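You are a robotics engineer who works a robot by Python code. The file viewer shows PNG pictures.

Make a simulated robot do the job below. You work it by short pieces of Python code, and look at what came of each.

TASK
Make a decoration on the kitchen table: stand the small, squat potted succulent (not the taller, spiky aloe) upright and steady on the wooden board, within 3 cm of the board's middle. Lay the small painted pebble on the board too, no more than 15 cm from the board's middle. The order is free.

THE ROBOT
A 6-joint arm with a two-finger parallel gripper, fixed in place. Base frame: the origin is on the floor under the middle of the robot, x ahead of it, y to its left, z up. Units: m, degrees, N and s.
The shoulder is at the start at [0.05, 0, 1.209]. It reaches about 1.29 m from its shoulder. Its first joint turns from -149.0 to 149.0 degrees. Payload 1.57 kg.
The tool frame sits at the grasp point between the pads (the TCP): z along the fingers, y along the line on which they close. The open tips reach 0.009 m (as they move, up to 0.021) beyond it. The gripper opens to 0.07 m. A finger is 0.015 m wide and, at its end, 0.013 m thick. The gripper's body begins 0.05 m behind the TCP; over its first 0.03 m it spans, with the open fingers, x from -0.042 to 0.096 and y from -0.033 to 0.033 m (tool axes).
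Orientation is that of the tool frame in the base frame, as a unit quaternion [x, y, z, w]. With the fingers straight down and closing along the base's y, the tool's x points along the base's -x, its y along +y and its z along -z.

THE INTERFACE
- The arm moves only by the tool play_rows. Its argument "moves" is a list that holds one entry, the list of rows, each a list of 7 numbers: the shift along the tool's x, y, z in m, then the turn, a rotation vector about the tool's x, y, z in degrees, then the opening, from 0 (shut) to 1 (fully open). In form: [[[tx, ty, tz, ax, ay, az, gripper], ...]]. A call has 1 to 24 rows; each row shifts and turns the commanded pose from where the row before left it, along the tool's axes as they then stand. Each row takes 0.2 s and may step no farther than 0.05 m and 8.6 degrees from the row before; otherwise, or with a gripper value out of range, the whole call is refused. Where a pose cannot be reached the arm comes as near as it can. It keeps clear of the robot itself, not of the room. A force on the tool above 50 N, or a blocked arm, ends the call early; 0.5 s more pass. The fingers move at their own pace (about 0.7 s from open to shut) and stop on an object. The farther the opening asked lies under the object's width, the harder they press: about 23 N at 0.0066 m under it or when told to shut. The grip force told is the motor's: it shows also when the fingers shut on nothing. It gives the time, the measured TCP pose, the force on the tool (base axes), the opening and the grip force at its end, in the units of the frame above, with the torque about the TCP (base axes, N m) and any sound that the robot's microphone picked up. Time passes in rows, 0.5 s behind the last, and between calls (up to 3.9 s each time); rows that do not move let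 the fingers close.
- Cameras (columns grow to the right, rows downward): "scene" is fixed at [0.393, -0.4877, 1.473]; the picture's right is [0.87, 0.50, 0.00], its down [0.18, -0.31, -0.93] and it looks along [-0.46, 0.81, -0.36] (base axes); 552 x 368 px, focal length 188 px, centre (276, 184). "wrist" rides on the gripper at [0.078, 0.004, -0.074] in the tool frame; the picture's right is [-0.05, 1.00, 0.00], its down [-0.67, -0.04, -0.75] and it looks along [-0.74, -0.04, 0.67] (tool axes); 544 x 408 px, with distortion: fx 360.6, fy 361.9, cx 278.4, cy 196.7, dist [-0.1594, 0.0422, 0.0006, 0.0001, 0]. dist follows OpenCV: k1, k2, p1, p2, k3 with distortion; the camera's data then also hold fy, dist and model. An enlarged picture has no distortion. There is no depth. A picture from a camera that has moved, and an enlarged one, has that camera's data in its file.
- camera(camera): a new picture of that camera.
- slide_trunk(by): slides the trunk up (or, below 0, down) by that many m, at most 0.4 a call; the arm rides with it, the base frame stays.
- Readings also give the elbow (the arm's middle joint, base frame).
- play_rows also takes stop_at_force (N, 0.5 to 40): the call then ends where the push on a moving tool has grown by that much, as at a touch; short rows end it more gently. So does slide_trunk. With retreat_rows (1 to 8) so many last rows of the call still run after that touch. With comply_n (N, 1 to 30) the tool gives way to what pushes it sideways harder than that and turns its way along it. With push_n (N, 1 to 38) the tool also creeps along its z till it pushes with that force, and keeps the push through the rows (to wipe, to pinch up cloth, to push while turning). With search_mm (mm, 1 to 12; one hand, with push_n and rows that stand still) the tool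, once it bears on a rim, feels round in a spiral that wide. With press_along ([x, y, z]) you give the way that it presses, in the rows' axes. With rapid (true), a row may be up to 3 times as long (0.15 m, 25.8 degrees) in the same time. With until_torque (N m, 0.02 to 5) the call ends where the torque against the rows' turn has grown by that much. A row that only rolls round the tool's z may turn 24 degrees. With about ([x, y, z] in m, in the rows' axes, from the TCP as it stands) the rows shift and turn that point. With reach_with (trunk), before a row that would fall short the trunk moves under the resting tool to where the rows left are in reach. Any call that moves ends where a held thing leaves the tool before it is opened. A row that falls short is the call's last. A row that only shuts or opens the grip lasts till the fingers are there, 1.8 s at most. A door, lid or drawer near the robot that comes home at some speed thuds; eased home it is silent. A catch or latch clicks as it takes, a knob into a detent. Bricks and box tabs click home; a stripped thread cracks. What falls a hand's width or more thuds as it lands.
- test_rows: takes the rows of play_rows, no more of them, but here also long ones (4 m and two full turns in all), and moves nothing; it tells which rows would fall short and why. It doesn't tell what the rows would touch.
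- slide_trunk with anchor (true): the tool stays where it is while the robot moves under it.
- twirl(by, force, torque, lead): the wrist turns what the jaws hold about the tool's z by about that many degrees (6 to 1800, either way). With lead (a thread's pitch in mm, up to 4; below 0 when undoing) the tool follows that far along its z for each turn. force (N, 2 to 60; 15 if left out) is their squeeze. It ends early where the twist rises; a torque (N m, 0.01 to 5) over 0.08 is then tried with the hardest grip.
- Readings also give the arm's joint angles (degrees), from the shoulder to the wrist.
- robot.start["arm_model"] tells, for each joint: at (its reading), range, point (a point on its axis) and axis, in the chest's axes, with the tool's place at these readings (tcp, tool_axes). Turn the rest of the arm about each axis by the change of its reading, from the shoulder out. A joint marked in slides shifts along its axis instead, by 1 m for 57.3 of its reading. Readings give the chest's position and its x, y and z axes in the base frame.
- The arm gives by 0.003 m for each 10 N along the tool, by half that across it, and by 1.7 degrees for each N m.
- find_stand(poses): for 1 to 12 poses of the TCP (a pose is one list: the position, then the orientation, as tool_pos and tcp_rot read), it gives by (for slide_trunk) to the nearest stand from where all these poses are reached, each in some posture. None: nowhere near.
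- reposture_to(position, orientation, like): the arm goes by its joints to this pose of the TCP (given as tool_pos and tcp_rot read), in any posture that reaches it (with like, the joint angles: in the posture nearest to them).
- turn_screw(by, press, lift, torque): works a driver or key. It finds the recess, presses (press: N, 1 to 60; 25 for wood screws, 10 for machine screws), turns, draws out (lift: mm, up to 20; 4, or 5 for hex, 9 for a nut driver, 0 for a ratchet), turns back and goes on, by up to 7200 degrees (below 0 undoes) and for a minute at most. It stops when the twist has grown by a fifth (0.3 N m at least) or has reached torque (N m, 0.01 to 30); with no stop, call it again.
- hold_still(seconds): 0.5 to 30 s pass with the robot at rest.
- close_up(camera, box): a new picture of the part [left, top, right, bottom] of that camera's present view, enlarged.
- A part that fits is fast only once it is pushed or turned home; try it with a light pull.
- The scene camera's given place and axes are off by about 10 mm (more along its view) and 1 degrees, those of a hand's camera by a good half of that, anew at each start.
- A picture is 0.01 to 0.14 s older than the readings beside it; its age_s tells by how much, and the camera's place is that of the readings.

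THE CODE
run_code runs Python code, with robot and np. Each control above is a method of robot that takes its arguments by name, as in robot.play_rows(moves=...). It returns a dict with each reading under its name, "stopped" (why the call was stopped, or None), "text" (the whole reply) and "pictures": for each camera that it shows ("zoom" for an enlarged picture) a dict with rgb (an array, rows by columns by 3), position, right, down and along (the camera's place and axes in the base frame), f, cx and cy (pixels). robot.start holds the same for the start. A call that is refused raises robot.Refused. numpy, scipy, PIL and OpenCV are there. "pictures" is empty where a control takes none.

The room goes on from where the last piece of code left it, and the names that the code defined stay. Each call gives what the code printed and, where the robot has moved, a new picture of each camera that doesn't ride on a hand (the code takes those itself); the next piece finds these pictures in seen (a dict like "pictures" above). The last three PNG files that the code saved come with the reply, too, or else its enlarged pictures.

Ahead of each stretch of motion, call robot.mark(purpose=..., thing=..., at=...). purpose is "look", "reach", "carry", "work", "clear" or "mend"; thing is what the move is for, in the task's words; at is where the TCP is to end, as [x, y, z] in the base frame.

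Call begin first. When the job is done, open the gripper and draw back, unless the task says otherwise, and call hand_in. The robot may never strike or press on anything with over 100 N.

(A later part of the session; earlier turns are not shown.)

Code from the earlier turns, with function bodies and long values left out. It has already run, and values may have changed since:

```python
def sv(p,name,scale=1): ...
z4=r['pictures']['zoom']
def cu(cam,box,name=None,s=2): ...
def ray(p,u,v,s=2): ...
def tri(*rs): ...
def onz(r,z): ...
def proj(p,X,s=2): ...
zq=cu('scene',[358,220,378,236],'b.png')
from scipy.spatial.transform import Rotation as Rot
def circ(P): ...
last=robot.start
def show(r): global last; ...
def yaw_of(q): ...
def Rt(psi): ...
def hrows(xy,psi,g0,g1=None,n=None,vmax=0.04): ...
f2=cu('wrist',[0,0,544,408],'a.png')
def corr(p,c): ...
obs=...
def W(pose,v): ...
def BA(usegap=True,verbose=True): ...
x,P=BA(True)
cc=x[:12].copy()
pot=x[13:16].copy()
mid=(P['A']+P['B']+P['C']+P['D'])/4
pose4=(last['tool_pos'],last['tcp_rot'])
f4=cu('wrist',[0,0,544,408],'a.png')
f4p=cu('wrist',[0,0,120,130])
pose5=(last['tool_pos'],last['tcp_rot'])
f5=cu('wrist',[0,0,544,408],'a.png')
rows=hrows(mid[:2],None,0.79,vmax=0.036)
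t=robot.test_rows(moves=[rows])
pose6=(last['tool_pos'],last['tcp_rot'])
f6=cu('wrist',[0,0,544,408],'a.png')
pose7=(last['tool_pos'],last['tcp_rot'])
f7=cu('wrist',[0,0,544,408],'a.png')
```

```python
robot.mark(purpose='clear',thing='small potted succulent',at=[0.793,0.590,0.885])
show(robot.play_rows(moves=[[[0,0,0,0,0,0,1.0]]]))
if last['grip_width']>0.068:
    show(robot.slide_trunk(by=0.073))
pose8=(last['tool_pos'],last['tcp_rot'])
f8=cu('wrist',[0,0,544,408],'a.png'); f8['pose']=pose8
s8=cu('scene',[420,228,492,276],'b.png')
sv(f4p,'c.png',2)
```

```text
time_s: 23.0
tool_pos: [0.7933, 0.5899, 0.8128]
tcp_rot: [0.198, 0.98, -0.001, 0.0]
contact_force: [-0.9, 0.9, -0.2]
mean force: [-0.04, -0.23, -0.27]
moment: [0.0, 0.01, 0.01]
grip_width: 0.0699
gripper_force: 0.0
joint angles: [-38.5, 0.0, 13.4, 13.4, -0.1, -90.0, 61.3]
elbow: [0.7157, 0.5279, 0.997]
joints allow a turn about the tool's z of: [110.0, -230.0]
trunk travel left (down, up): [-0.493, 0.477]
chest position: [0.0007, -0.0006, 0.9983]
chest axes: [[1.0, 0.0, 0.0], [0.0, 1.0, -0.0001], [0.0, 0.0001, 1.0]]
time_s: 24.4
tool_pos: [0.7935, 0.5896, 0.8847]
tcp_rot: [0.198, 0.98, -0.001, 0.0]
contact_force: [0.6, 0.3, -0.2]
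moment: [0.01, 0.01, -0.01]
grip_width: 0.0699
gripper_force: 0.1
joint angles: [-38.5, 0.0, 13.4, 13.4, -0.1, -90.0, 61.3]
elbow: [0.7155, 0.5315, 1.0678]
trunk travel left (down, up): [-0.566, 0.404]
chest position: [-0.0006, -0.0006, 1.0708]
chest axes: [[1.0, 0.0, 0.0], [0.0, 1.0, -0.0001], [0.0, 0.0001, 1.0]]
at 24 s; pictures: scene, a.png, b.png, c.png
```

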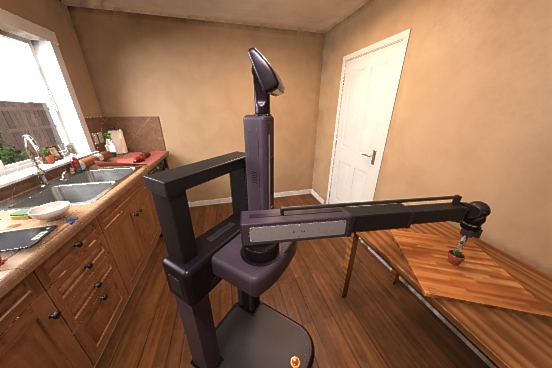

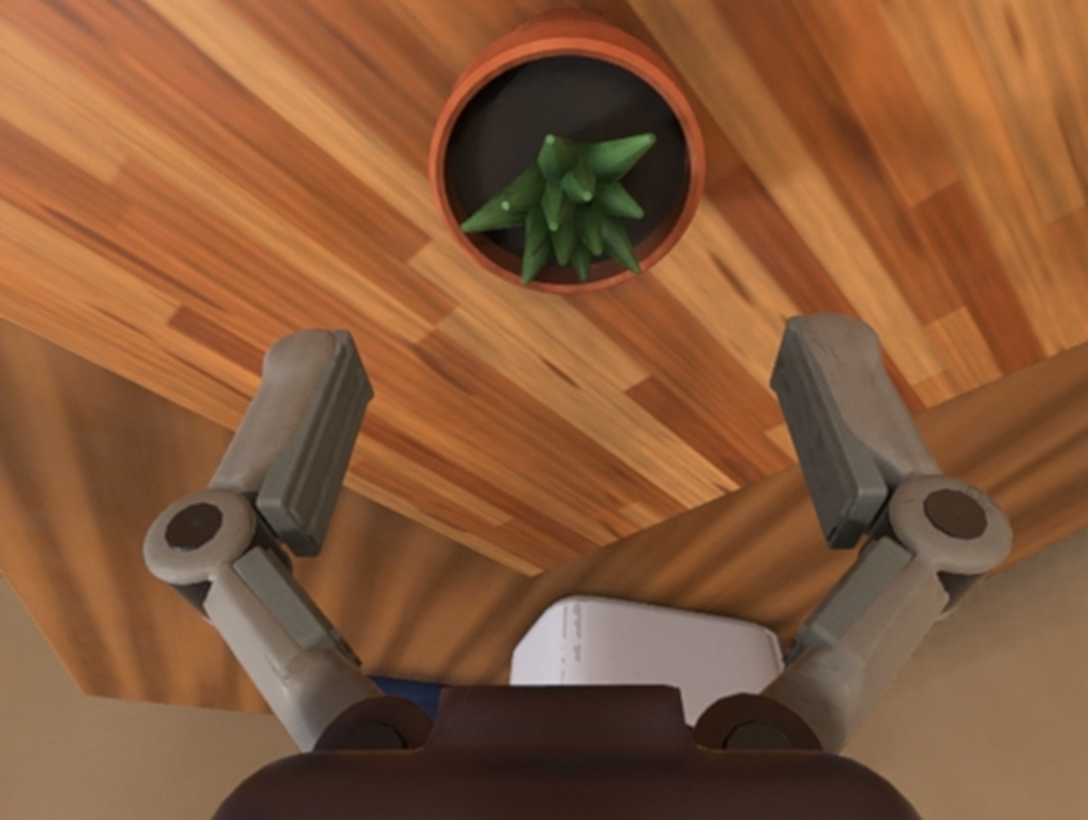

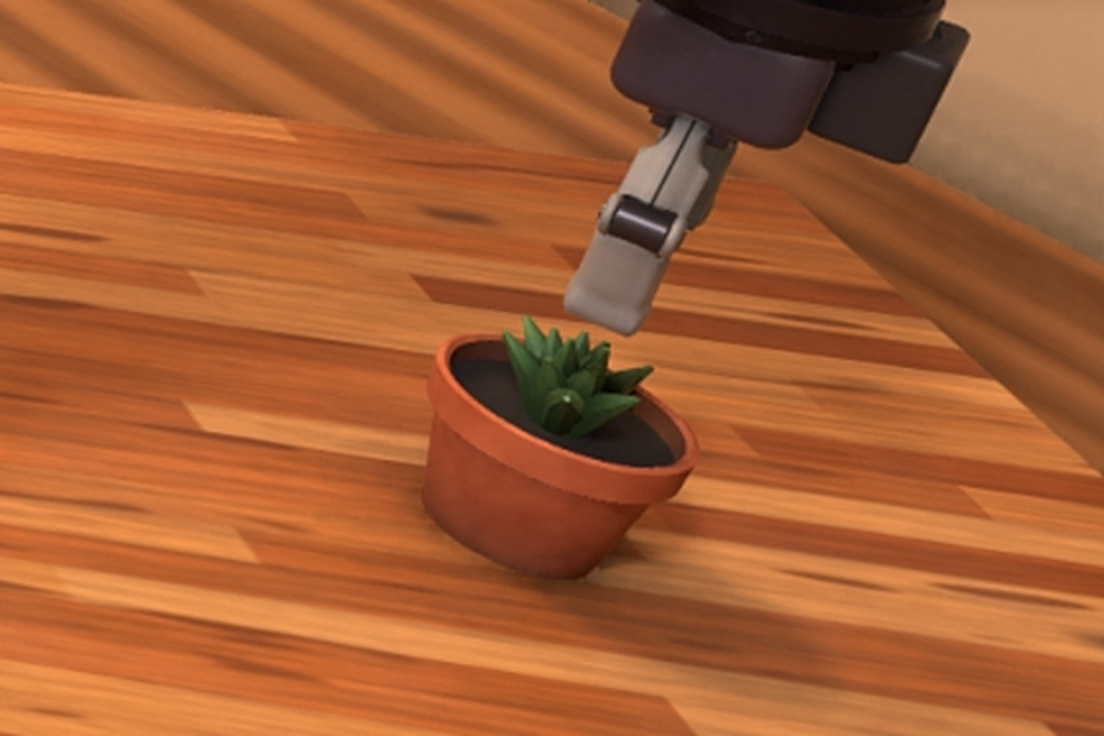

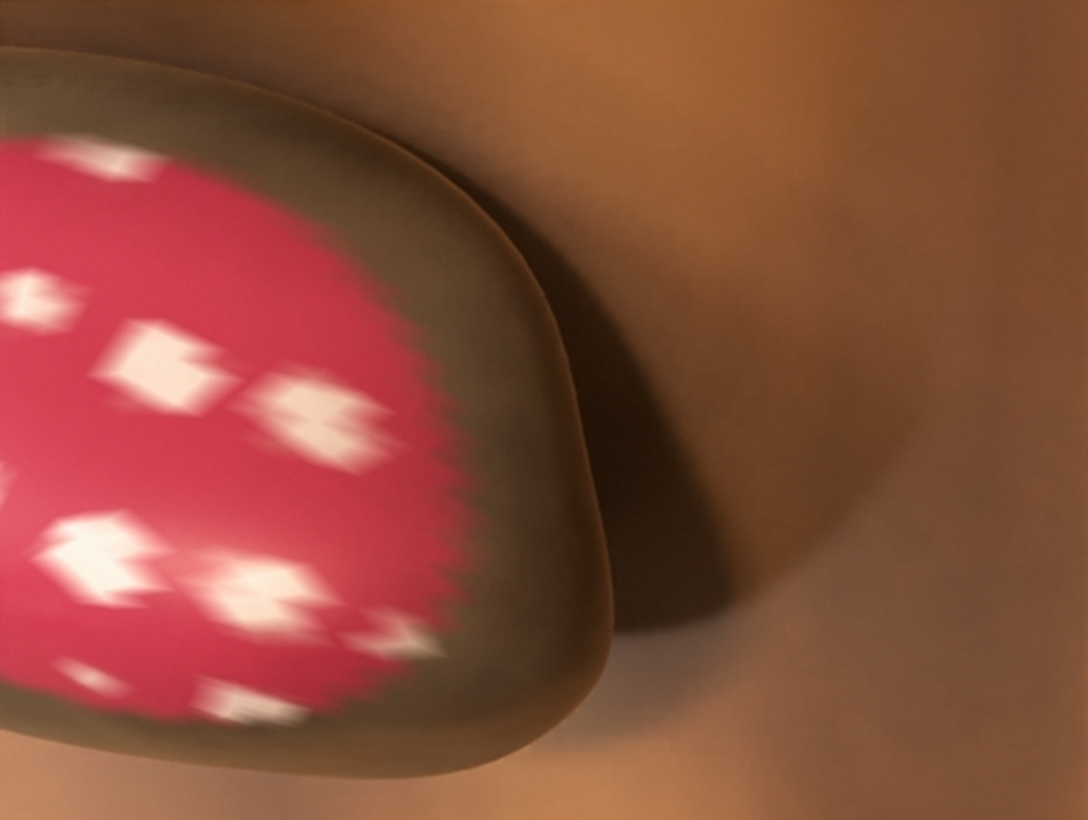

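```python
sil=[(z4,[(262,119),(215,133),(185,180),(165,240),(175,290),(215,330),(270,360),(350,375),(395,362),(420,325),(433,255),(422,205),(380,160),(320,130),(262,119)]),
(zq,[(405,405),(415,368),(450,346),(500,327),(555,314),(600,317),(630,340),(648,385),(650,440),(625,466),(560,472),(480,470),(430,458),(410,435),(405,405)]),
(f5,[(110,0),(118,25),(150,55),(200,80),(255,94),(290,85),(310,55),(311,15),(309,0)]),
(f4p,[(0,46),(150,60),(300,100),(420,160),(520,250),(570,380),(600,520),(612,630),(580,705),(500,760),(400,779),(200,765),(0,728)])]
def hull(sil):
    G=np.stack(np.meshgrid(np.arange(0.34,0.44,0.001),np.arange(0.64,0.74,0.001),np.arange(0.748,0.79,0.001),indexing='ij'),-1).reshape(-1,3)
    for p,pts in sil:
        q=corr(p,cc); o,dc=ray(q,*np.mean(pts,0))
        for a,b in zip(pts[:-1],pts[1:]):
            n=np.cross(ray(q,*a)[1],ray(q,*b)[1]); n/=np.linalg.norm(n); n*=np.sign(n@dc)
            G=G[(G-o)@n>-0.0007]
    return G
G=hull(sil); print(G.mean(0),G.min(0),G.max(0))
for a in range(0,180,15):
    d=np.array([np.cos(np.radians(a)),np.sin(np.radians(a)),0]); print(a,round(np.ptp(G@d),4))
w,v=np.linalg.eigh(np.cov(G[:,:2].T)); print(np.sqrt(w),np.degrees(np.arctan2(v[1,1],v[0,1])))
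print(tri(ray(corr(z4,cc),391,280),ray(corr(f4p,cc),165,367),ray(corr(f5,cc),218,20)))
print(tri(ray(corr(z4,cc),363,333),ray(corr(f4p,cc),100,558),ray(corr(f5,cc),218,20)))
```

```text
[0.3919 0.6867 0.7614] [0.37  0.664 0.748] [0.414 0.709 0.784]
0 0.044
15 0.0482
30 0.0513
45 0.0523
60 0.0513
75 0.0485
90 0.045
105 0.0421
120 0.0422
135 0.0417
150 0.0419
165 0.0436
[0.0086 0.0115] -136.09017727987185
(array([0.3912, 0.6964, 0.7689]), [0.003, 0.0027, 0.0056])
(array([0.394 , 0.694 , 0.7752]), [0.0002, 0.0005, 0.0005])
at 24 s; pictures: none, as the robot has not moved
```

```python
rows=hrows([0.392,0.687],45,1.0)
t=robot.test_rows(moves=[rows]); print(t['text'])
if 'would fall short' not in t['text']:
    robot.mark(purpose='reach',thing='small painted pebble',at=[0.392,0.687,0.77])
    show(robot.play_rows(moves=[rows]))
pose9=(last['tool_pos'],last['tcp_rot'])
f9=cu('wrist',[0,0,544,408],'a.png'); f9['pose']=pose9
f9a=cu('wrist',[210,0,350,105],'b.png'); f9a['pose']=pose9
s9=cu('scene',[380,210,552,325],'c.png')
```

```text
every row is in reach
time_s: 28.1
tool_pos: [0.3904, 0.6866, 0.8847]
tcp_rot: [-0.382, 0.924, 0.001, 0.002]
contact_force: [-0.1, 0.4, 0.1]
moment: [-0.03, 0.01, 0.01]
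grip_width: 0.0699
gripper_force: 0.1
joint angles: [-63.7, 0.0, 8.2, 8.2, -0.1, -89.8, 18.7]
elbow: [0.3458, 0.5955, 1.0711]
joints allow a turn about the tool's z of: [150.0, -190.0]
trunk travel left (down, up): [-0.566, 0.404]
chest position: [-0.0007, -0.0006, 1.0709]
chest axes: [[1.0, 0.0, 0.0001], [0.0, 1.0, -0.0001], [-0.0001, 0.0001, 1.0]]
at 28 s; pictures: scene, a.png, b.png, c.png
```

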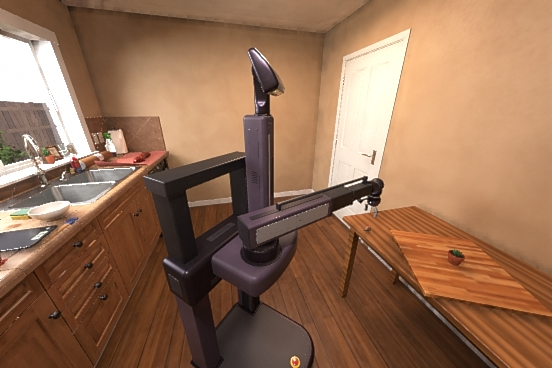

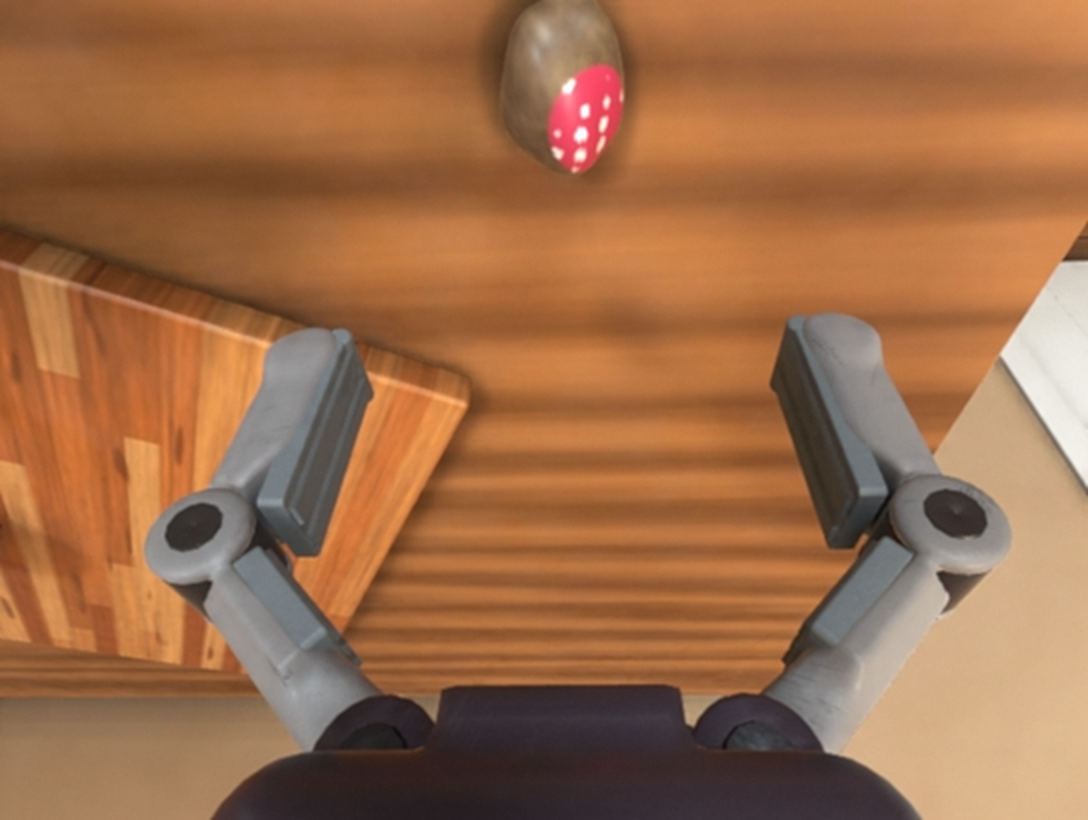

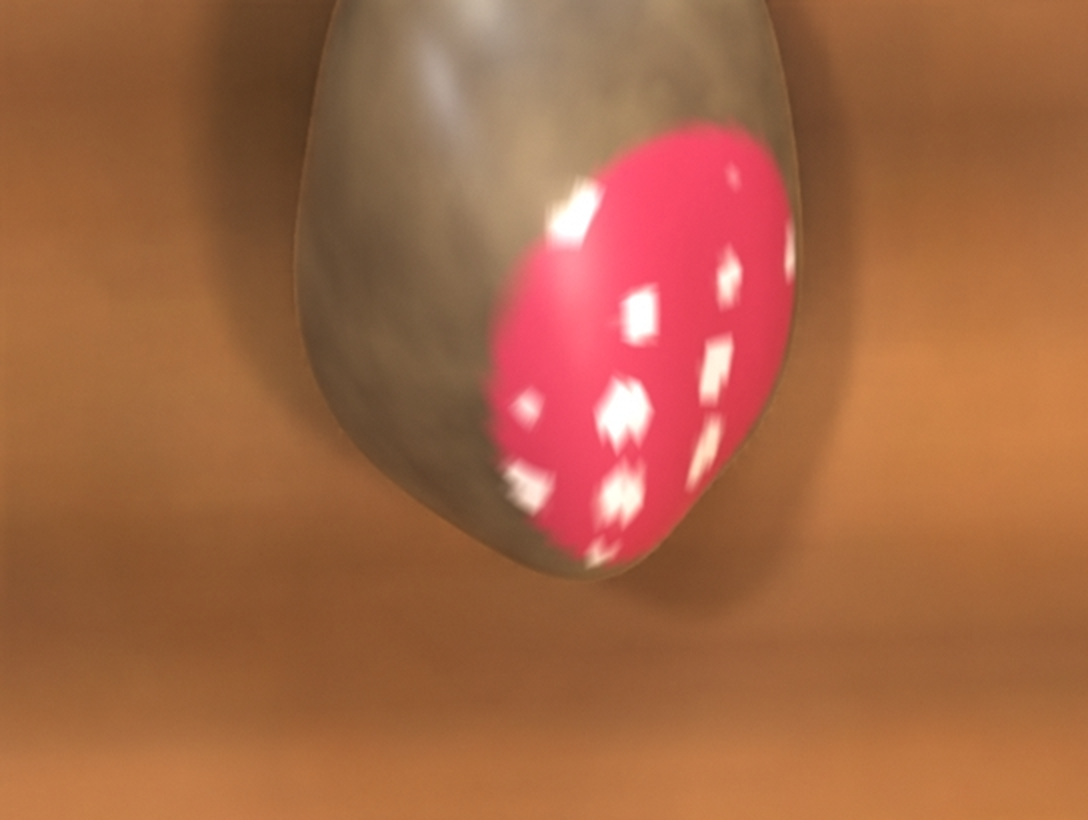

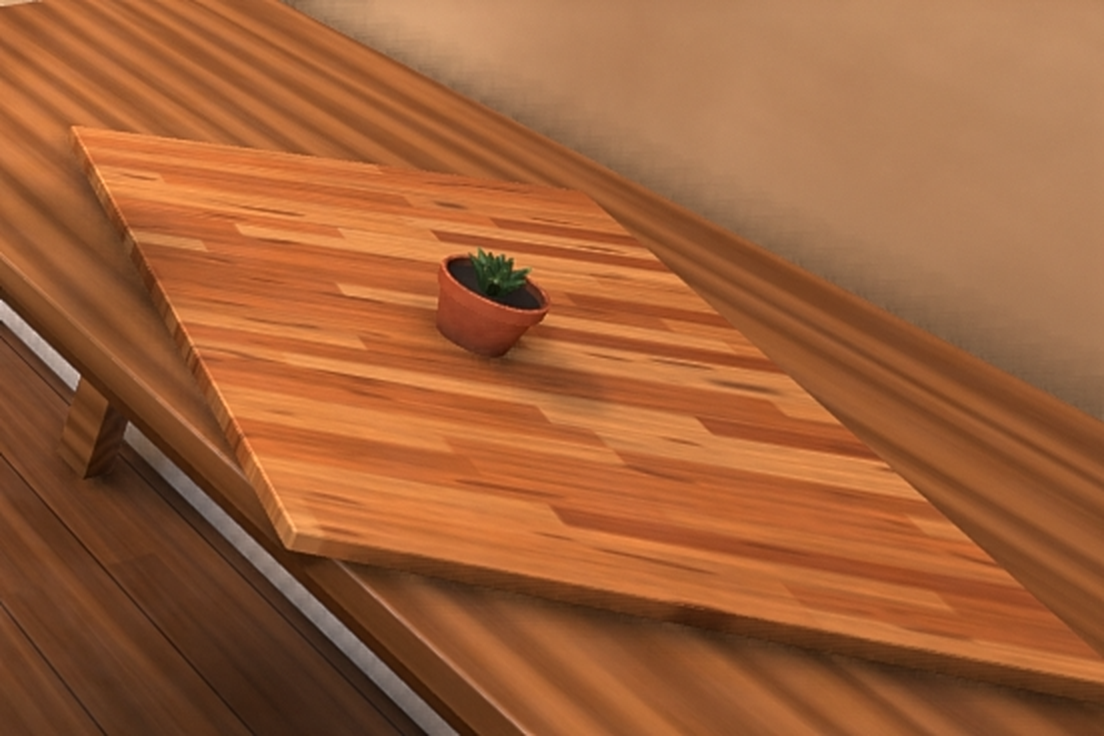

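```python
obs['A'][1].append((f9,467,404)); obs['Ab'][1].append((f9,469,378)); obs['P1'][1].append((f9,159,445)); obs['P2'][1].append((f9,124,436)); obs['P5'][1].append((f9,79,378)); obs['P6'][1].append((f9,37,368))
obs['D'][1]+= [(f8,535,577),(f6,537,602)]; obs['P10'][1]+=[(f8,182,305),(f6,163,335),(f7,82,457)]; obs['P11'][1].append((f8,651,375))
x,P=BA(True); cc=x[:12].copy(); mid=(P['A']+P['B']+P['C']+P['D'])/4
sil2=sil+[(f9,[(538,0),(517,20),(504,60),(501,100),(512,138),(545,164),(575,174),(595,162),(620,125),(625,85),(618,35),(597,0)])]
G=hull(sil2); T=Rot.from_quat(pose9[1]).inv().apply(G-pose9[0]); print(G.mean(0),T.mean(0),T.min(0),T.max(0))
for z in np.arange(0.748,0.782,0.003):
    m=np.abs(G[:,2]-z)<0.0005
    if m.any(): print(round(z,3),T[m].min(0)[:2],T[m].max(0)[:2])
# how far the tips advance as the fingers close: pivots at two openings
for p,l,r_ in ((f2,(195,526),(954,513)),(f5,(246,494),(897,482))):
    out=[]
    for uv in (l,r_):
        o,d=ray(corr(p,cc),*uv); R=Rot.from_quat(p['pose'][1]).inv(); o=R.apply(o-p['pose'][0]); d=R.apply(d); out.append(o+d*(0.0065-o[0])/d[0])
    print(out)
```

```text
Traceback (most recent call last):
  File "code19", line 2, in <module>
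    obs['D'][1]+= [(f8,535,577),(f6,537,602)]; obs['P10'][1]+=[(f8,182,305),(f6,163,335),(f7,82,457)]; obs['P11'][1].append((f8,651,375))
    ~~~~~~~~^^^
TypeError: 'tuple' object does not support item assignment
at 28 s; pictures: none, as the robot has not moved
```

```python
print(len(obs['D'][1]))
obs['P10'][1].extend([(f8,182,305),(f6,163,335),(f7,82,457)]); obs['P11'][1].append((f8,651,375))
x,P=BA(True); cc=x[:12].copy(); mid=(P['A']+P['B']+P['C']+P['D'])/4
sil2=sil+[(f9,[(538,0),(517,20),(504,60),(501,100),(512,138),(545,164),(575,174),(595,162),(620,125),(625,85),(618,35),(597,0)])]
G=hull(sil2); T=Rot.from_quat(pose9[1]).inv().apply(G-pose9[0]); print(G.mean(0),T.mean(0),T.min(0),T.max(0))
for z in np.arange(0.748,0.782,0.003):
    m=np.abs(G[:,2]-z)<0.0005
    if m.any(): print(round(z,3),T[m].min(0)[:2],T[m].max(0)[:2])
for p,l,r_ in ((f2,(195,526),(954,513)),(f5,(246,494),(897,482))):
    out=[]
    for uv in (l,r_):
        o,d=ray(corr(p,cc),*uv); R=Rot.from_quat(p['pose'][1]).inv(); o=R.apply(o-p['pose'][0]); d=R.apply(d); out.append(o+d*(0.0065-o[0])/d[0])
    print(out)
```

```text
3
rms 0.8092918187271217 3.2375686541856776
cam [-0.0027 -0.0011  0.0059  0.0126  0.0079 -0.0012 -0.0067  0.0143  0.0052
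 -0.0184 -0.015   0.0055] 
sd [0.0004 0.0002 0.0016 0.0011 0.0007 0.0008 0.0049 0.0032 0.0044 0.0036
 0.0026 0.0032]
zb,pot [0.7676 0.4517 0.7547 0.8004 0.0313] [0.0017 0.0004 0.0003 0.0016 0.0002]
{'A': array([0.5212, 0.7454, 0.7665]), 'B': array([0.6519, 0.3159, 0.7666]), 'C': array([0.9273, 0.868 , 0.7666]), 'D': array([1.0593, 0.4401, 0.7666]), 'K': array([0.815 , 0.7804, 0.7676]), 'Ab': array([0.522 , 0.7457, 0.7487])}
mid [0.7899 0.5923 0.7666]
sym [[ 0.0048  0.0487 -0.0264]
 [ 0.0071  0.036   0.0089]
 [-0.0079  0.0356  0.0082]
 [-0.0136  0.0397 -0.0208]
 [-0.0116  0.0283 -0.0384]
 [ 0.0101  0.0116 -0.0485]]
[0.3921 0.6873 0.7616] [-0.0011 -0.0008  0.1231] [-0.0263 -0.0207  0.1007] [0.026  0.0175 0.1368]
0.748 [-0.0192 -0.0101] [0.0176 0.0147]
0.751 [-0.0206 -0.0136] [0.0211 0.0161]
0.754 [-0.0221 -0.0171] [0.0239 0.0175]
0.757 [-0.0235 -0.02  ] [0.026  0.0168]
0.76 [-0.0249 -0.0207] [0.0246 0.0168]
0.763 [-0.0256 -0.0193] [0.0232 0.0168]
0.766 [-0.0256 -0.0179] [0.0218 0.0161]
0.769 [-0.0235 -0.0157] [0.0203 0.0133]
0.772 [-0.0214 -0.0143] [0.0182 0.0104]
0.775 [-0.0179 -0.0122] [0.0161 0.0069]
0.778 [-0.0137 -0.0094] [0.0139 0.0034]
0.781 [-0.0073 -0.0065] [ 0.0118 -0.0002]
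[array([ 0.0065, -0.0474, -0.0275]), array([ 0.0065,  0.0477, -0.0273])]
[array([ 0.0065, -0.0405, -0.0238]), array([ 0.0065,  0.0417, -0.0237])]
at 28 s; pictures: none, as the robot has not moved
```

```python
show(robot.slide_trunk(by=-0.112))
pose10=(last['tool_pos'],last['tcp_rot'])
f10=cu('wrist',[0,0,544,408],'a.png'); f10['pose']=pose10
s10=cu('scene',[345,207,393,239],'b.png')
```

```text
time_s: 29.9
tool_pos: [0.3891, 0.6864, 0.773]
tcp_rot: [-0.382, 0.924, 0.001, 0.002]
contact_force: [0.8, -0.2, -0.4]
moment: [-0.03, 0.01, 0.03]
grip_width: 0.0699
gripper_force: 0.0
joint angles: [-63.7, 0.0, 8.2, 8.2, 0.0, -89.8, 18.7]
elbow: [0.3461, 0.5949, 0.9571]
trunk travel left (down, up): [-0.454, 0.516]
chest position: [0.0005, 0.0006, 0.9594]
chest axes: [[1.0, 0.0, 0.0001], [0.0, 1.0, -0.0001], [-0.0001, 0.0001, 1.0]]
at 30 s; pictures: scene, a.png, b.png
```

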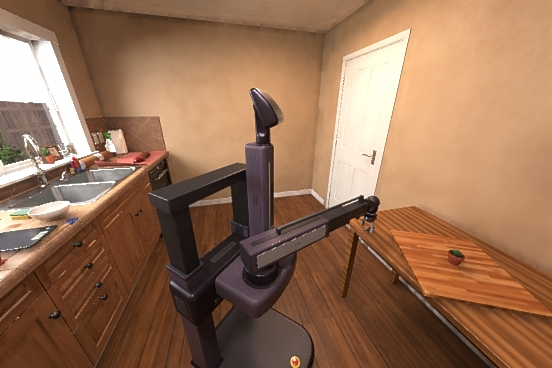

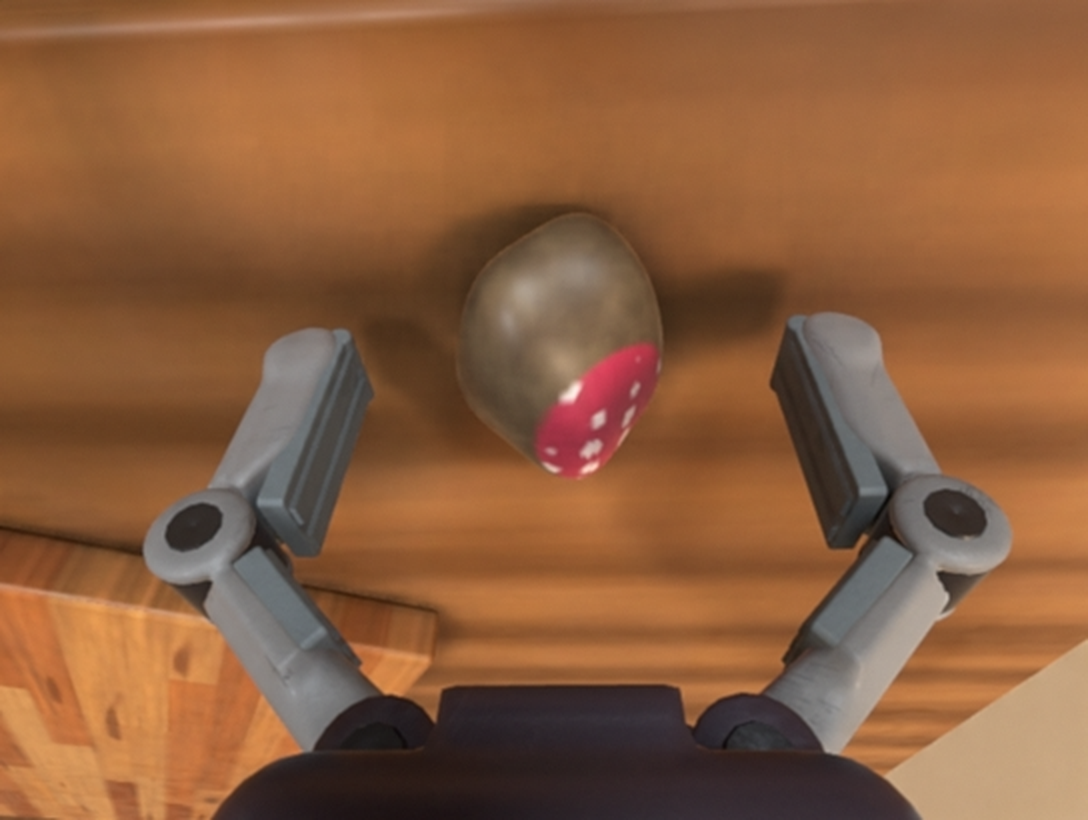

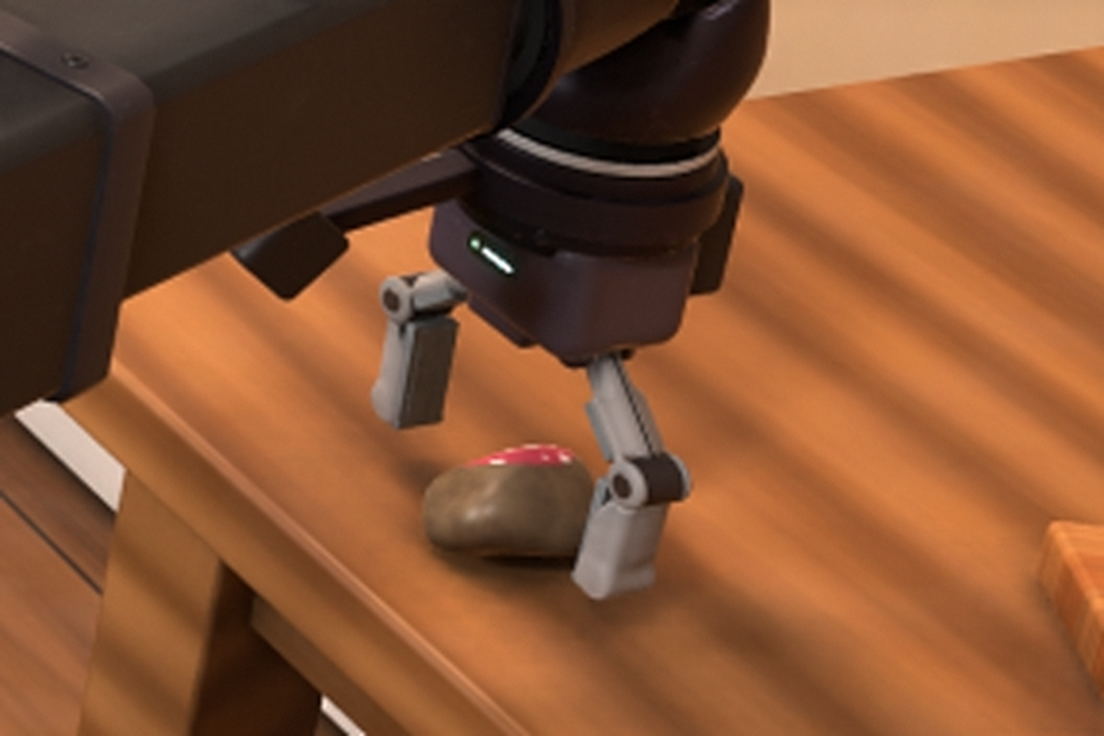

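```python
show(robot.play_rows(moves=[[[0,0,0,0,0,0,0.39]]]))
zg2=last['tool_pos'][2]
if 0.029<last['grip_width']<0.042 and last['gripper_force']>8:
    robot.mark(purpose='carry',thing='small painted pebble',at=[0.692,0.595,0.793])
    show(robot.slide_trunk(by=0.065))
f11=cu('wrist',[0,0,544,408],'a.png')
s11=cu('scene',[342,200,399,238],'b.png')
```

```text
time_s: 30.9
tool_pos: [0.3889, 0.6862, 0.7732]
tcp_rot: [-0.382, 0.924, 0.001, 0.002]
contact_force: [0.9, -0.4, 2.9]
mean force: [0.12, 0.17, 1.57]
moment: [0.04, -0.02, -0.02]
grip_width: 0.0372
gripper_force: 19.5
joint angles: [-63.7, 0.0, 8.2, 8.2, -0.1, -89.8, 18.7]
elbow: [0.3461, 0.5949, 0.9571]
joints allow a turn about the tool's z of: [150.0, -190.0]
trunk travel left (down, up): [-0.454, 0.516]
chest position: [0.0004, 0.0004, 0.9594]
chest axes: [[1.0, 0.0, 0.0003], [0.0, 1.0, 0.0002], [-0.0003, -0.0002, 1.0]]
time_s: 32.2
tool_pos: [0.3887, 0.6873, 0.8367]
tcp_rot: [-0.382, 0.924, 0.001, 0.002]
contact_force: [0.7, -0.1, -0.4]
moment: [-0.02, -0.02, -0.03]
grip_width: 0.0372
gripper_force: 19.8
joint angles: [-63.7, 0.0, 8.2, 8.2, -0.1, -89.8, 18.7]
elbow: [0.3433, 0.599, 1.023]
trunk travel left (down, up): [-0.519, 0.451]
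chest position: [0.0001, -0.0008, 1.0244]
chest axes: [[1.0, 0.0, 0.0001], [0.0, 1.0, -0.0003], [-0.0001, 0.0003, 1.0]]
at 32 s; pictures: scene, a.png, b.png
```

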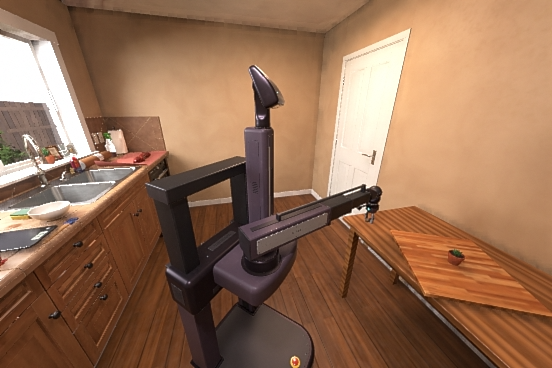

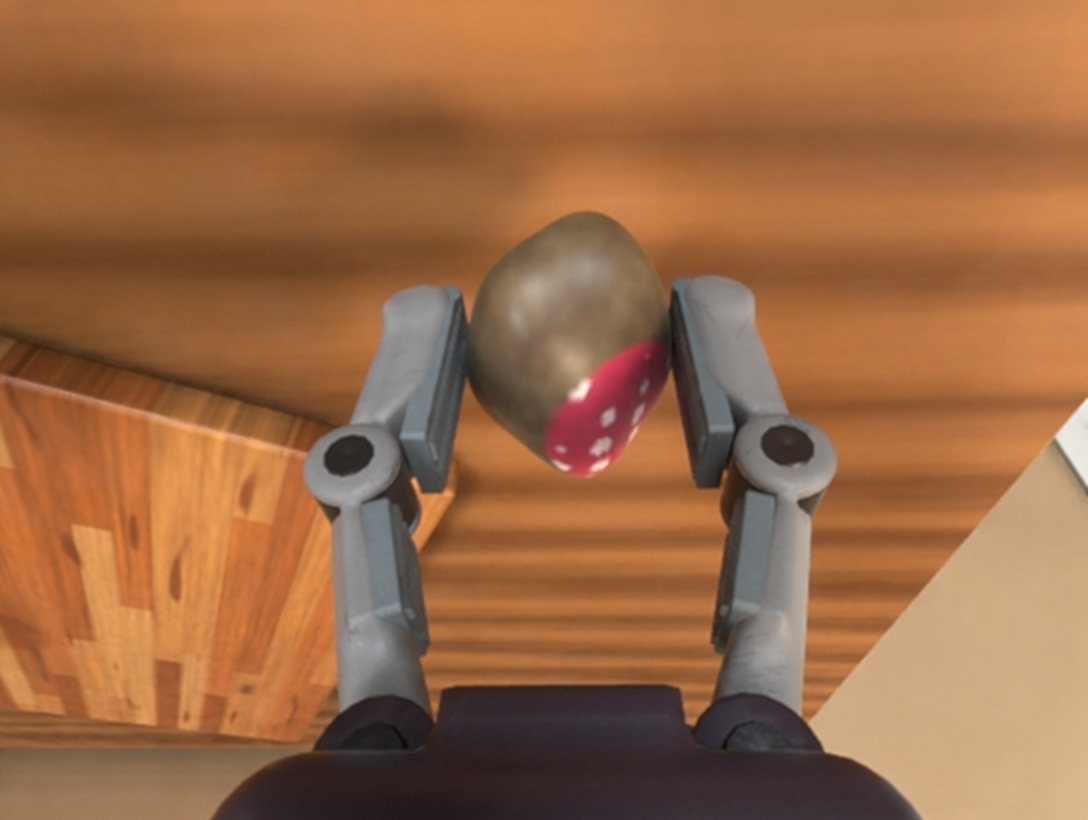

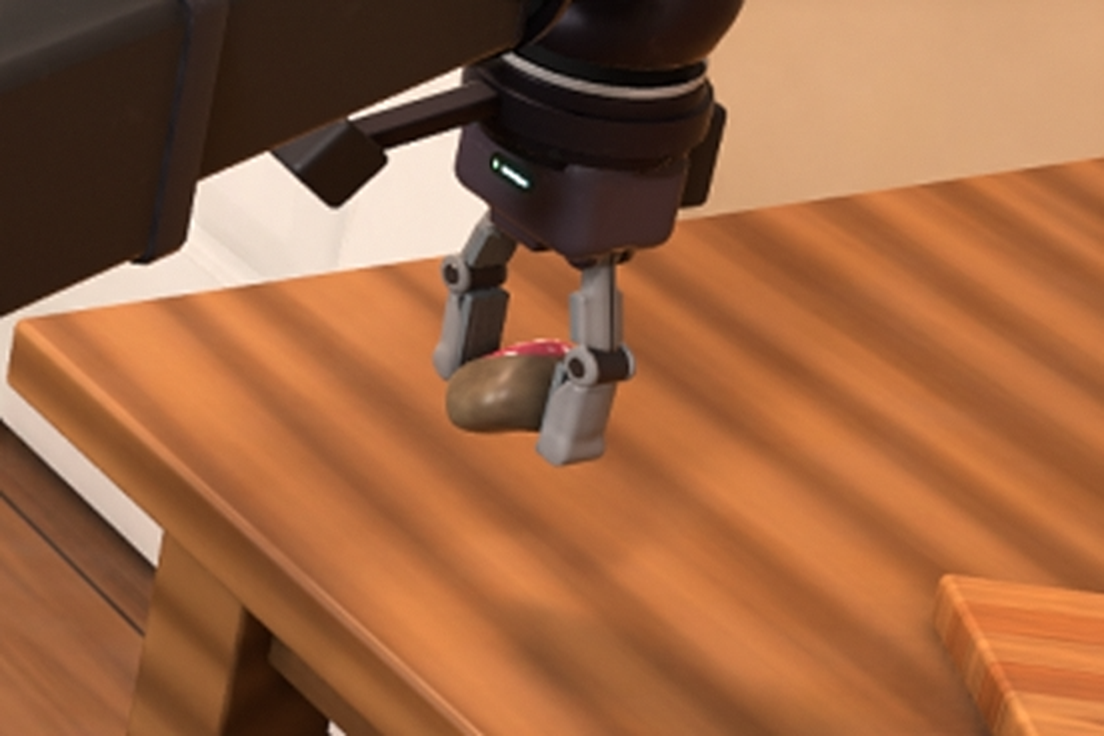

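```python
rows=hrows([0.69,0.595],None,0.39,vmax=0.037)
t=robot.test_rows(moves=[rows]); print(t['text'])
if 'would fall short' not in t['text']:
    show(robot.play_rows(moves=[rows]))
    if last['stopped'] is None and last['grip_width']>0.033:
        show(robot.slide_trunk(by=float(zg2+0.0183-last['tool_pos'][2]),stop_at_force=3))
f12=cu('wrist',[0,0,544,408],'a.png')
s12=cu('scene',[405,228,483,280],'b.png')
```

```text
every row is in reach
time_s: 33.8
tool_pos: [0.4992, 0.6513, 0.8378]
tcp_rot: [-0.383, 0.924, -0.004, 0.002]
contact_force: [0.4, 0.5, -0.5]
moment: [0.0, 0.0, -0.02]
grip_width: 0.0372
gripper_force: 19.3
joint angles: [-55.6, 0.0, 8.9, 8.9, -0.3, -90.1, 10.6]
elbow: [0.4409, 0.5718, 1.0264]
out of reach, approached as far as the arm can: row 6 (row 6: the arm can't take that pose from this posture; short by 0.023 m and 0.0 degrees)
joints allow a turn about the tool's z of: [160.0, -180.0]
trunk travel left (down, up): [-0.519, 0.451]
chest position: [-0.0, -0.0009, 1.0245]
chest axes: [[1.0, 0.0, 0.0002], [0.0, 1.0, -0.0002], [-0.0002, 0.0002, 1.0]]
time_s: 37.2
tool_pos: [0.4974, 0.6524, 0.7907]
tcp_rot: [-0.383, 0.924, -0.004, 0.002]
contact_force: [0.2, 0.4, 0.0]
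moment: [0.0, 0.01, 0.01]
grip_width: 0.0372
gripper_force: 19.6
joint angles: [-55.6, 0.0, 8.9, 8.9, -0.4, -90.1, 10.6]
elbow: [0.441, 0.5708, 0.9791]
trunk travel left (down, up): [-0.472, 0.498]
chest position: [-0.0008, -0.0003, 0.9763]
chest axes: [[1.0, 0.0, 0.0001], [0.0, 1.0, -0.0002], [-0.0001, 0.0002, 1.0]]
at 37 s; pictures: scene, a.png, b.png
```

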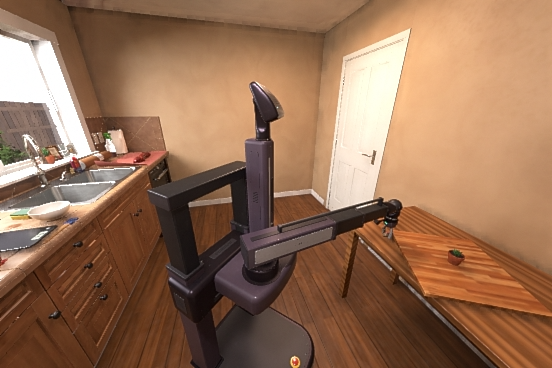

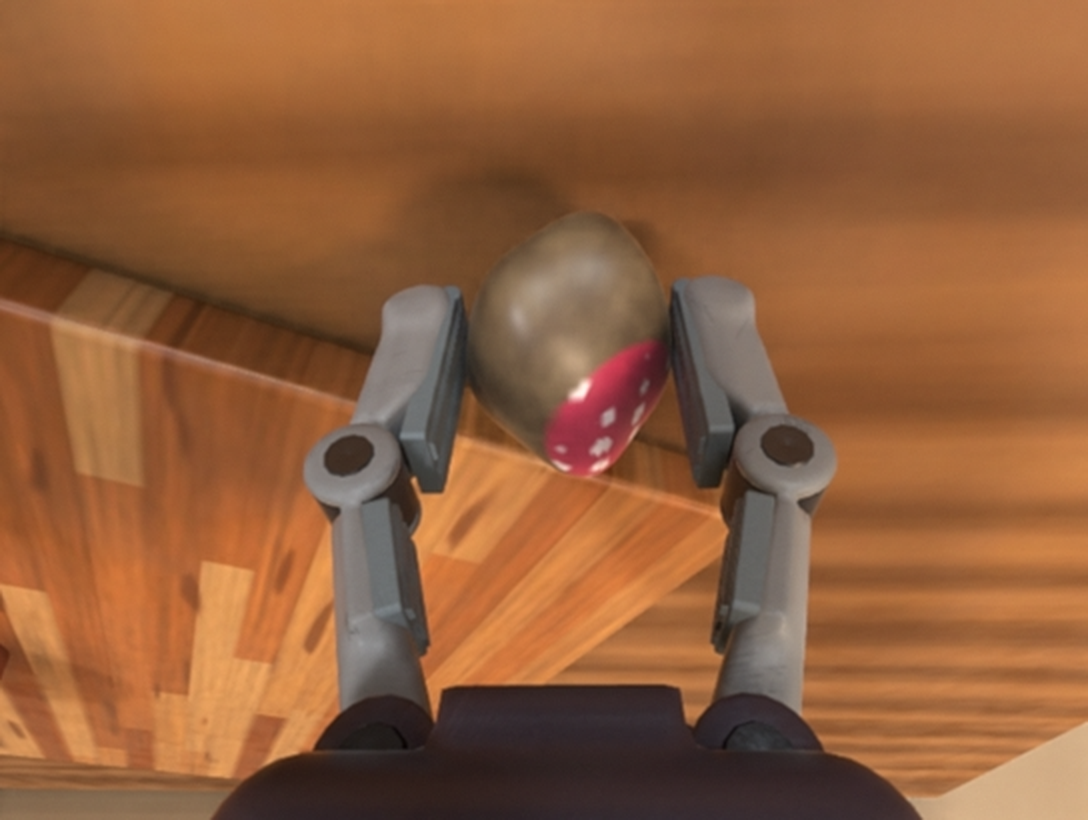

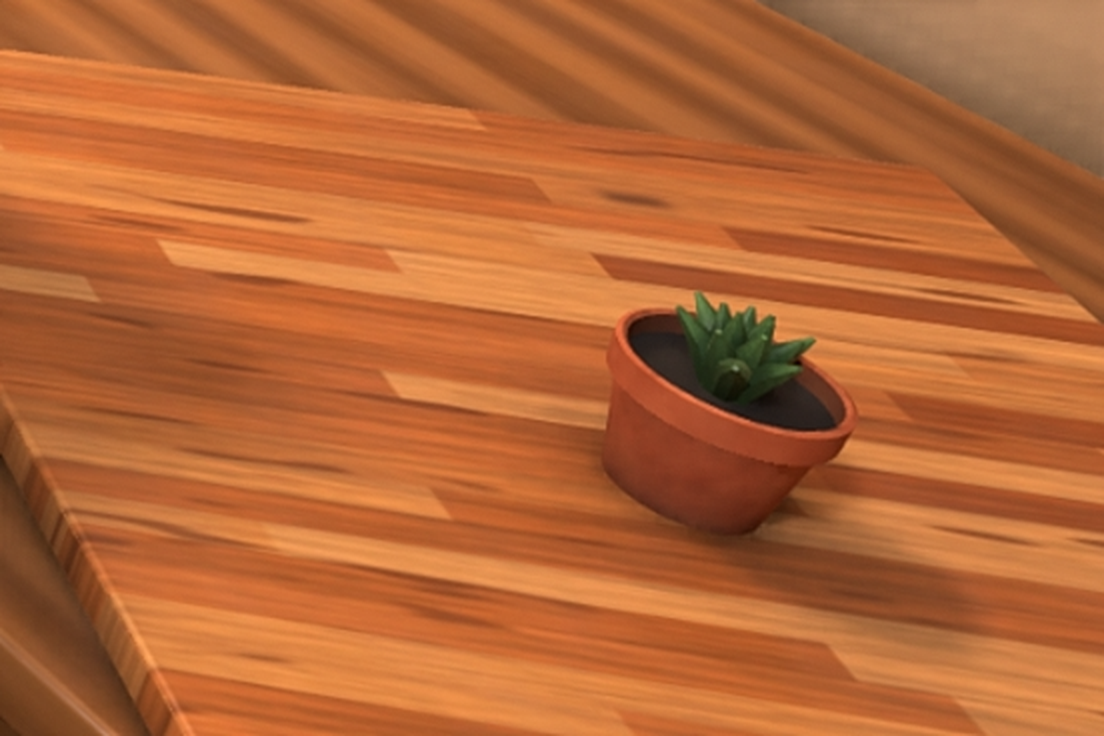

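```python
def hrows2(xy,psi,g0,n=None,vmax=0.035,dz=0):
    p0=np.array(last['tool_pos']); R0=Rot.from_quat(last['tcp_rot']); R1=Rot.from_matrix(Rt(psi))
    rv=(R0.inv()*R1).as_rotvec(); d=np.array([*(np.array(xy)-p0[:2]),dz])
    if n is None: n=int(np.clip(np.ceil(max(np.linalg.norm(d)/vmax,np.degrees(np.linalg.norm(rv))/7)*1.5),2,24))
    t=np.linspace(0,1,n+1); s=3*t**2-2*t**3; rows=[]
    for i in range(n):
        ds=s[i+1]-s[i]; R=R0*Rot.from_rotvec(rv*s[i])
        rows.append([float(a) for a in (*R.inv().apply(d*ds),*np.degrees(rv*ds),g0)])
    return rows
print(robot.test_rows(moves=[hrows([0.69,0.595],None,0.39)])['text'])
for psi in (45,35,25,15):
    print(psi,robot.test_rows(moves=[hrows2([0.69,0.595],psi,0.39)])['text'])
for dz in (-0.006,-0.004,-0.003,-0.002,-0.001,0.001,0.002,0.003,0.004,0.006):
    print(dz,robot.test_rows(moves=[hrows2([0.69,0.595],35,0.39,dz=dz)])['text'])
print(Rot.from_quat(last['tcp_rot']).as_matrix())
```

```text
every row is in reach
45 every row is in reach
35 every row is in reach
25 every row is in reach
15 every row is in reach
-0.006 would fall short: row 4, 6 (row 4: the arm can't take that pose from this posture; short by 0.034 m and 2.0 degrees; no clear posture reaches the last pose from here; with reach_with the robot looks for a place from which the rows are in reach)
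-0.004 would fall short: row 5 (row 5: the arm can't take that pose from this posture; short by 0.036 m and 2.0 degrees; no clear posture reaches the last pose from here; with reach_with the robot looks for a place from which the rows are in reach)
-0.003 would fall short: row 5 (row 5: the arm can't take that pose from this posture; short by 0.036 m and 2.0 degrees; no clear posture reaches the last pose from here; with reach_with the robot looks for a place from which the rows are in reach)
-0.002 would fall short: row 5 (row 5: the arm can't take that pose from this posture; short by 0.024 m and 1.0 degrees; no clear posture reaches the last pose from here; with reach_with the robot looks for a place from which the rows are in reach)
-0.001 would fall short: row 5 (row 5: the arm can't take that pose from this posture; short by 0.012 m and 1.0 degrees; no clear posture reaches the last pose from here; with reach_with the robot looks for a place from which the rows are in reach)
0.001 every row is in reach
0.002 every row is in reach
0.003 every row is in reach
0.004 every row is in reach
0.006 would fall short: row 7 (row 7: the arm can't take that pose from this posture; short by 0.017 m and 1.0 degrees; no clear posture reaches the last pose from here; with reach_with the robot looks for a place from which the rows are in reach)
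[[-0.7068 -0.7074  0.0068]
 [-0.7075  0.7067 -0.0059]
 [-0.0006 -0.0089 -1.    ]]
at 37 s; pictures: scene
```

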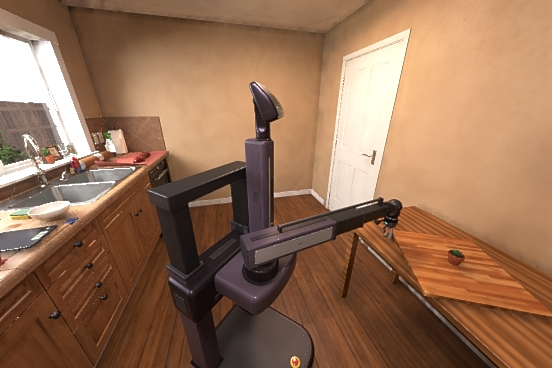

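```python
robot.mark(purpose='mend',thing='small painted pebble',at=[0.497,0.652,0.822])
show(robot.slide_trunk(by=0.032))
def best(xy,psi,g):
    ok=[]
    def mk(dz):
        rows=hrows2(xy,psi,g); rows[0][2]-=float(dz); return rows
    for dz in np.arange(-0.006,0.0081,0.001):
        if 'would fall short' not in robot.test_rows(moves=[mk(dz)])['text']: ok.append(dz)
    print(np.array(ok))
    return mk(np.median(ok)) if len(ok)>=3 else None
rows=best([0.69,0.595],38,0.39)
if rows:
    robot.mark(purpose='carry',thing='small painted pebble',at=[0.69,0.595,0.793])
    show(robot.play_rows(moves=[rows]))
f12=cu('wrist',[0,0,544,408],'a.png')
s12=cu('scene',[405,222,483,274],'b.png')
```

```text
time_s: 38.3
tool_pos: [0.4984, 0.6539, 0.8227]
tcp_rot: [-0.383, 0.924, -0.004, 0.002]
contact_force: [-0.5, 0.0, -0.8]
moment: [-0.02, -0.01, -0.01]
grip_width: 0.0372
gripper_force: 19.6
joint angles: [-55.6, 0.0, 8.9, 8.9, -0.3, -90.1, 10.6]
elbow: [0.4423, 0.5713, 1.0082]
trunk travel left (down, up): [-0.504, 0.466]
chest position: [-0.0001, -0.0001, 1.0081]
chest axes: [[1.0, 0.0, 0.0001], [0.0, 1.0, -0.0002], [-0.0001, 0.0002, 1.0]]
[0.    0.001 0.002]
time_s: 40.5
tool_pos: [0.6917, 0.5918, 0.823]
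tcp_rot: [-0.327, 0.945, 0.003, -0.003]
contact_force: [0.2, 0.1, -1.5]
moment: [-0.03, 0.04, 0.01]
grip_width: 0.0372
gripper_force: 19.4
joint angles: [-42.7, 0.0, 11.3, 11.3, 0.4, -90.3, 4.5]
elbow: [0.6218, 0.5236, 1.009]
joints allow a turn about the tool's z of: [160.0, -170.0]
trunk travel left (down, up): [-0.504, 0.466]
chest position: [-0.0, -0.0, 1.0083]
chest axes: [[1.0, 0.0, 0.0], [0.0, 1.0, -0.0002], [0.0, 0.0002, 1.0]]
at 40 s; pictures: scene, a.png, b.png
```

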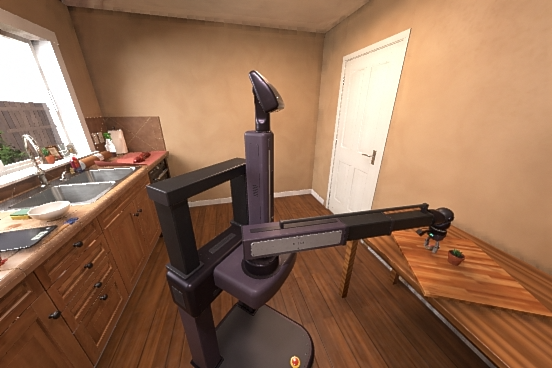

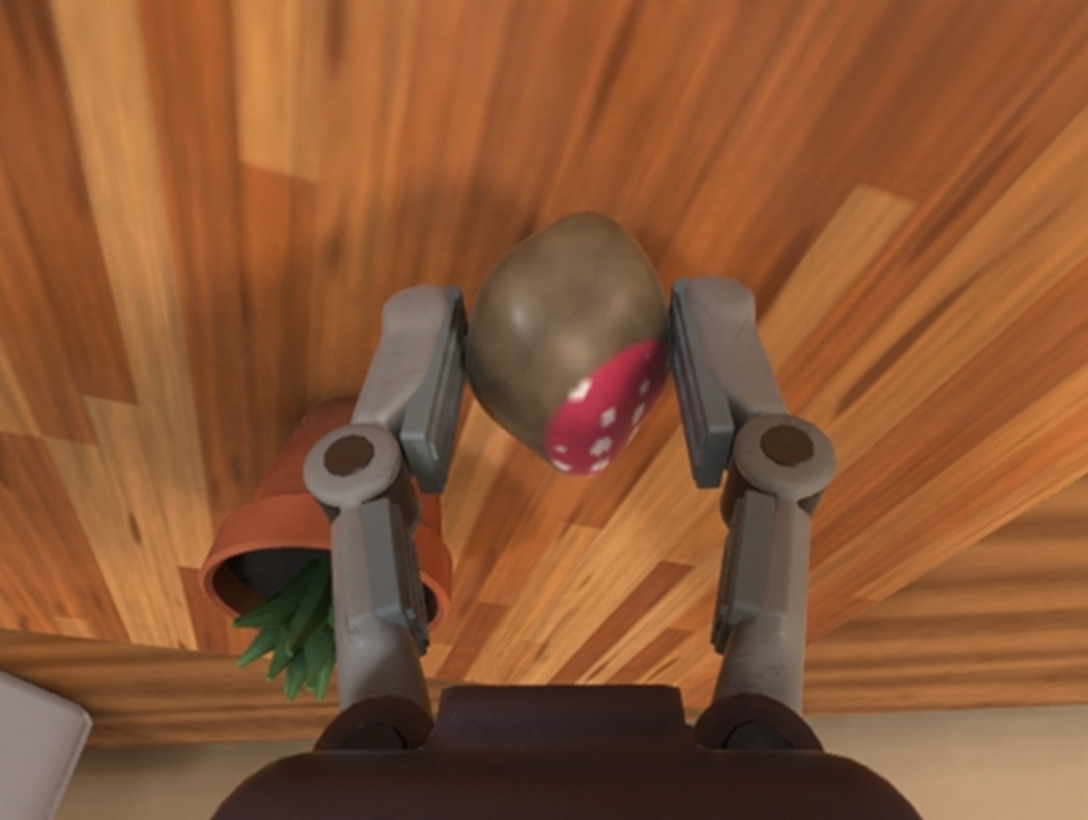

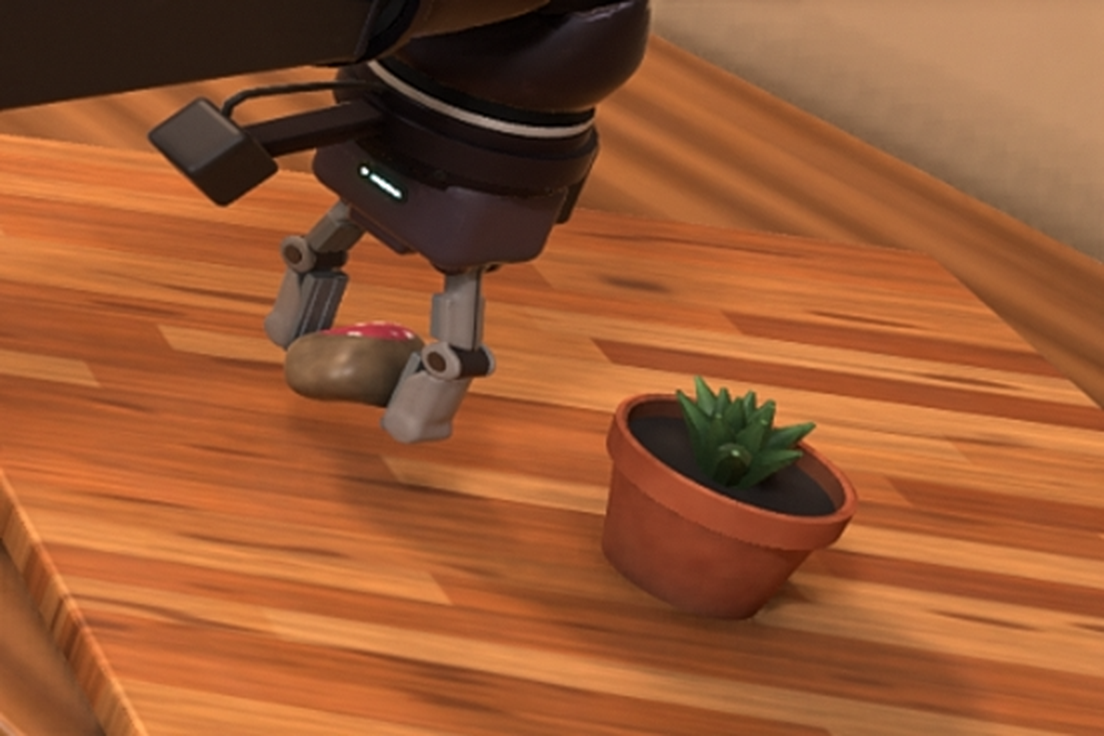

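```python
show(robot.slide_trunk(by=float(zg2+0.0185-last['tool_pos'][2]),stop_at_force=3))
f13=cu('wrist',[0,0,544,408],'a.png')
s13=cu('scene',[405,222,483,274],'b.png')
```

```text
time_s: 42.9
tool_pos: [0.6909, 0.5927, 0.792]
tcp_rot: [-0.327, 0.945, 0.003, -0.003]
contact_force: [-0.7, -0.1, -0.4]
moment: [0.0, 0.01, -0.03]
grip_width: 0.0372
gripper_force: 20.4
joint angles: [-42.7, 0.0, 11.3, 11.3, 0.4, -90.3, 4.5]
elbow: [0.618, 0.5254, 0.9795]
trunk travel left (down, up): [-0.473, 0.497]
chest position: [-0.0001, -0.0005, 0.978]
chest axes: [[1.0, 0.0, 0.0], [0.0, 1.0, -0.0001], [0.0, 0.0001, 1.0]]
at 43 s; pictures: scene, a.png, b.png
```

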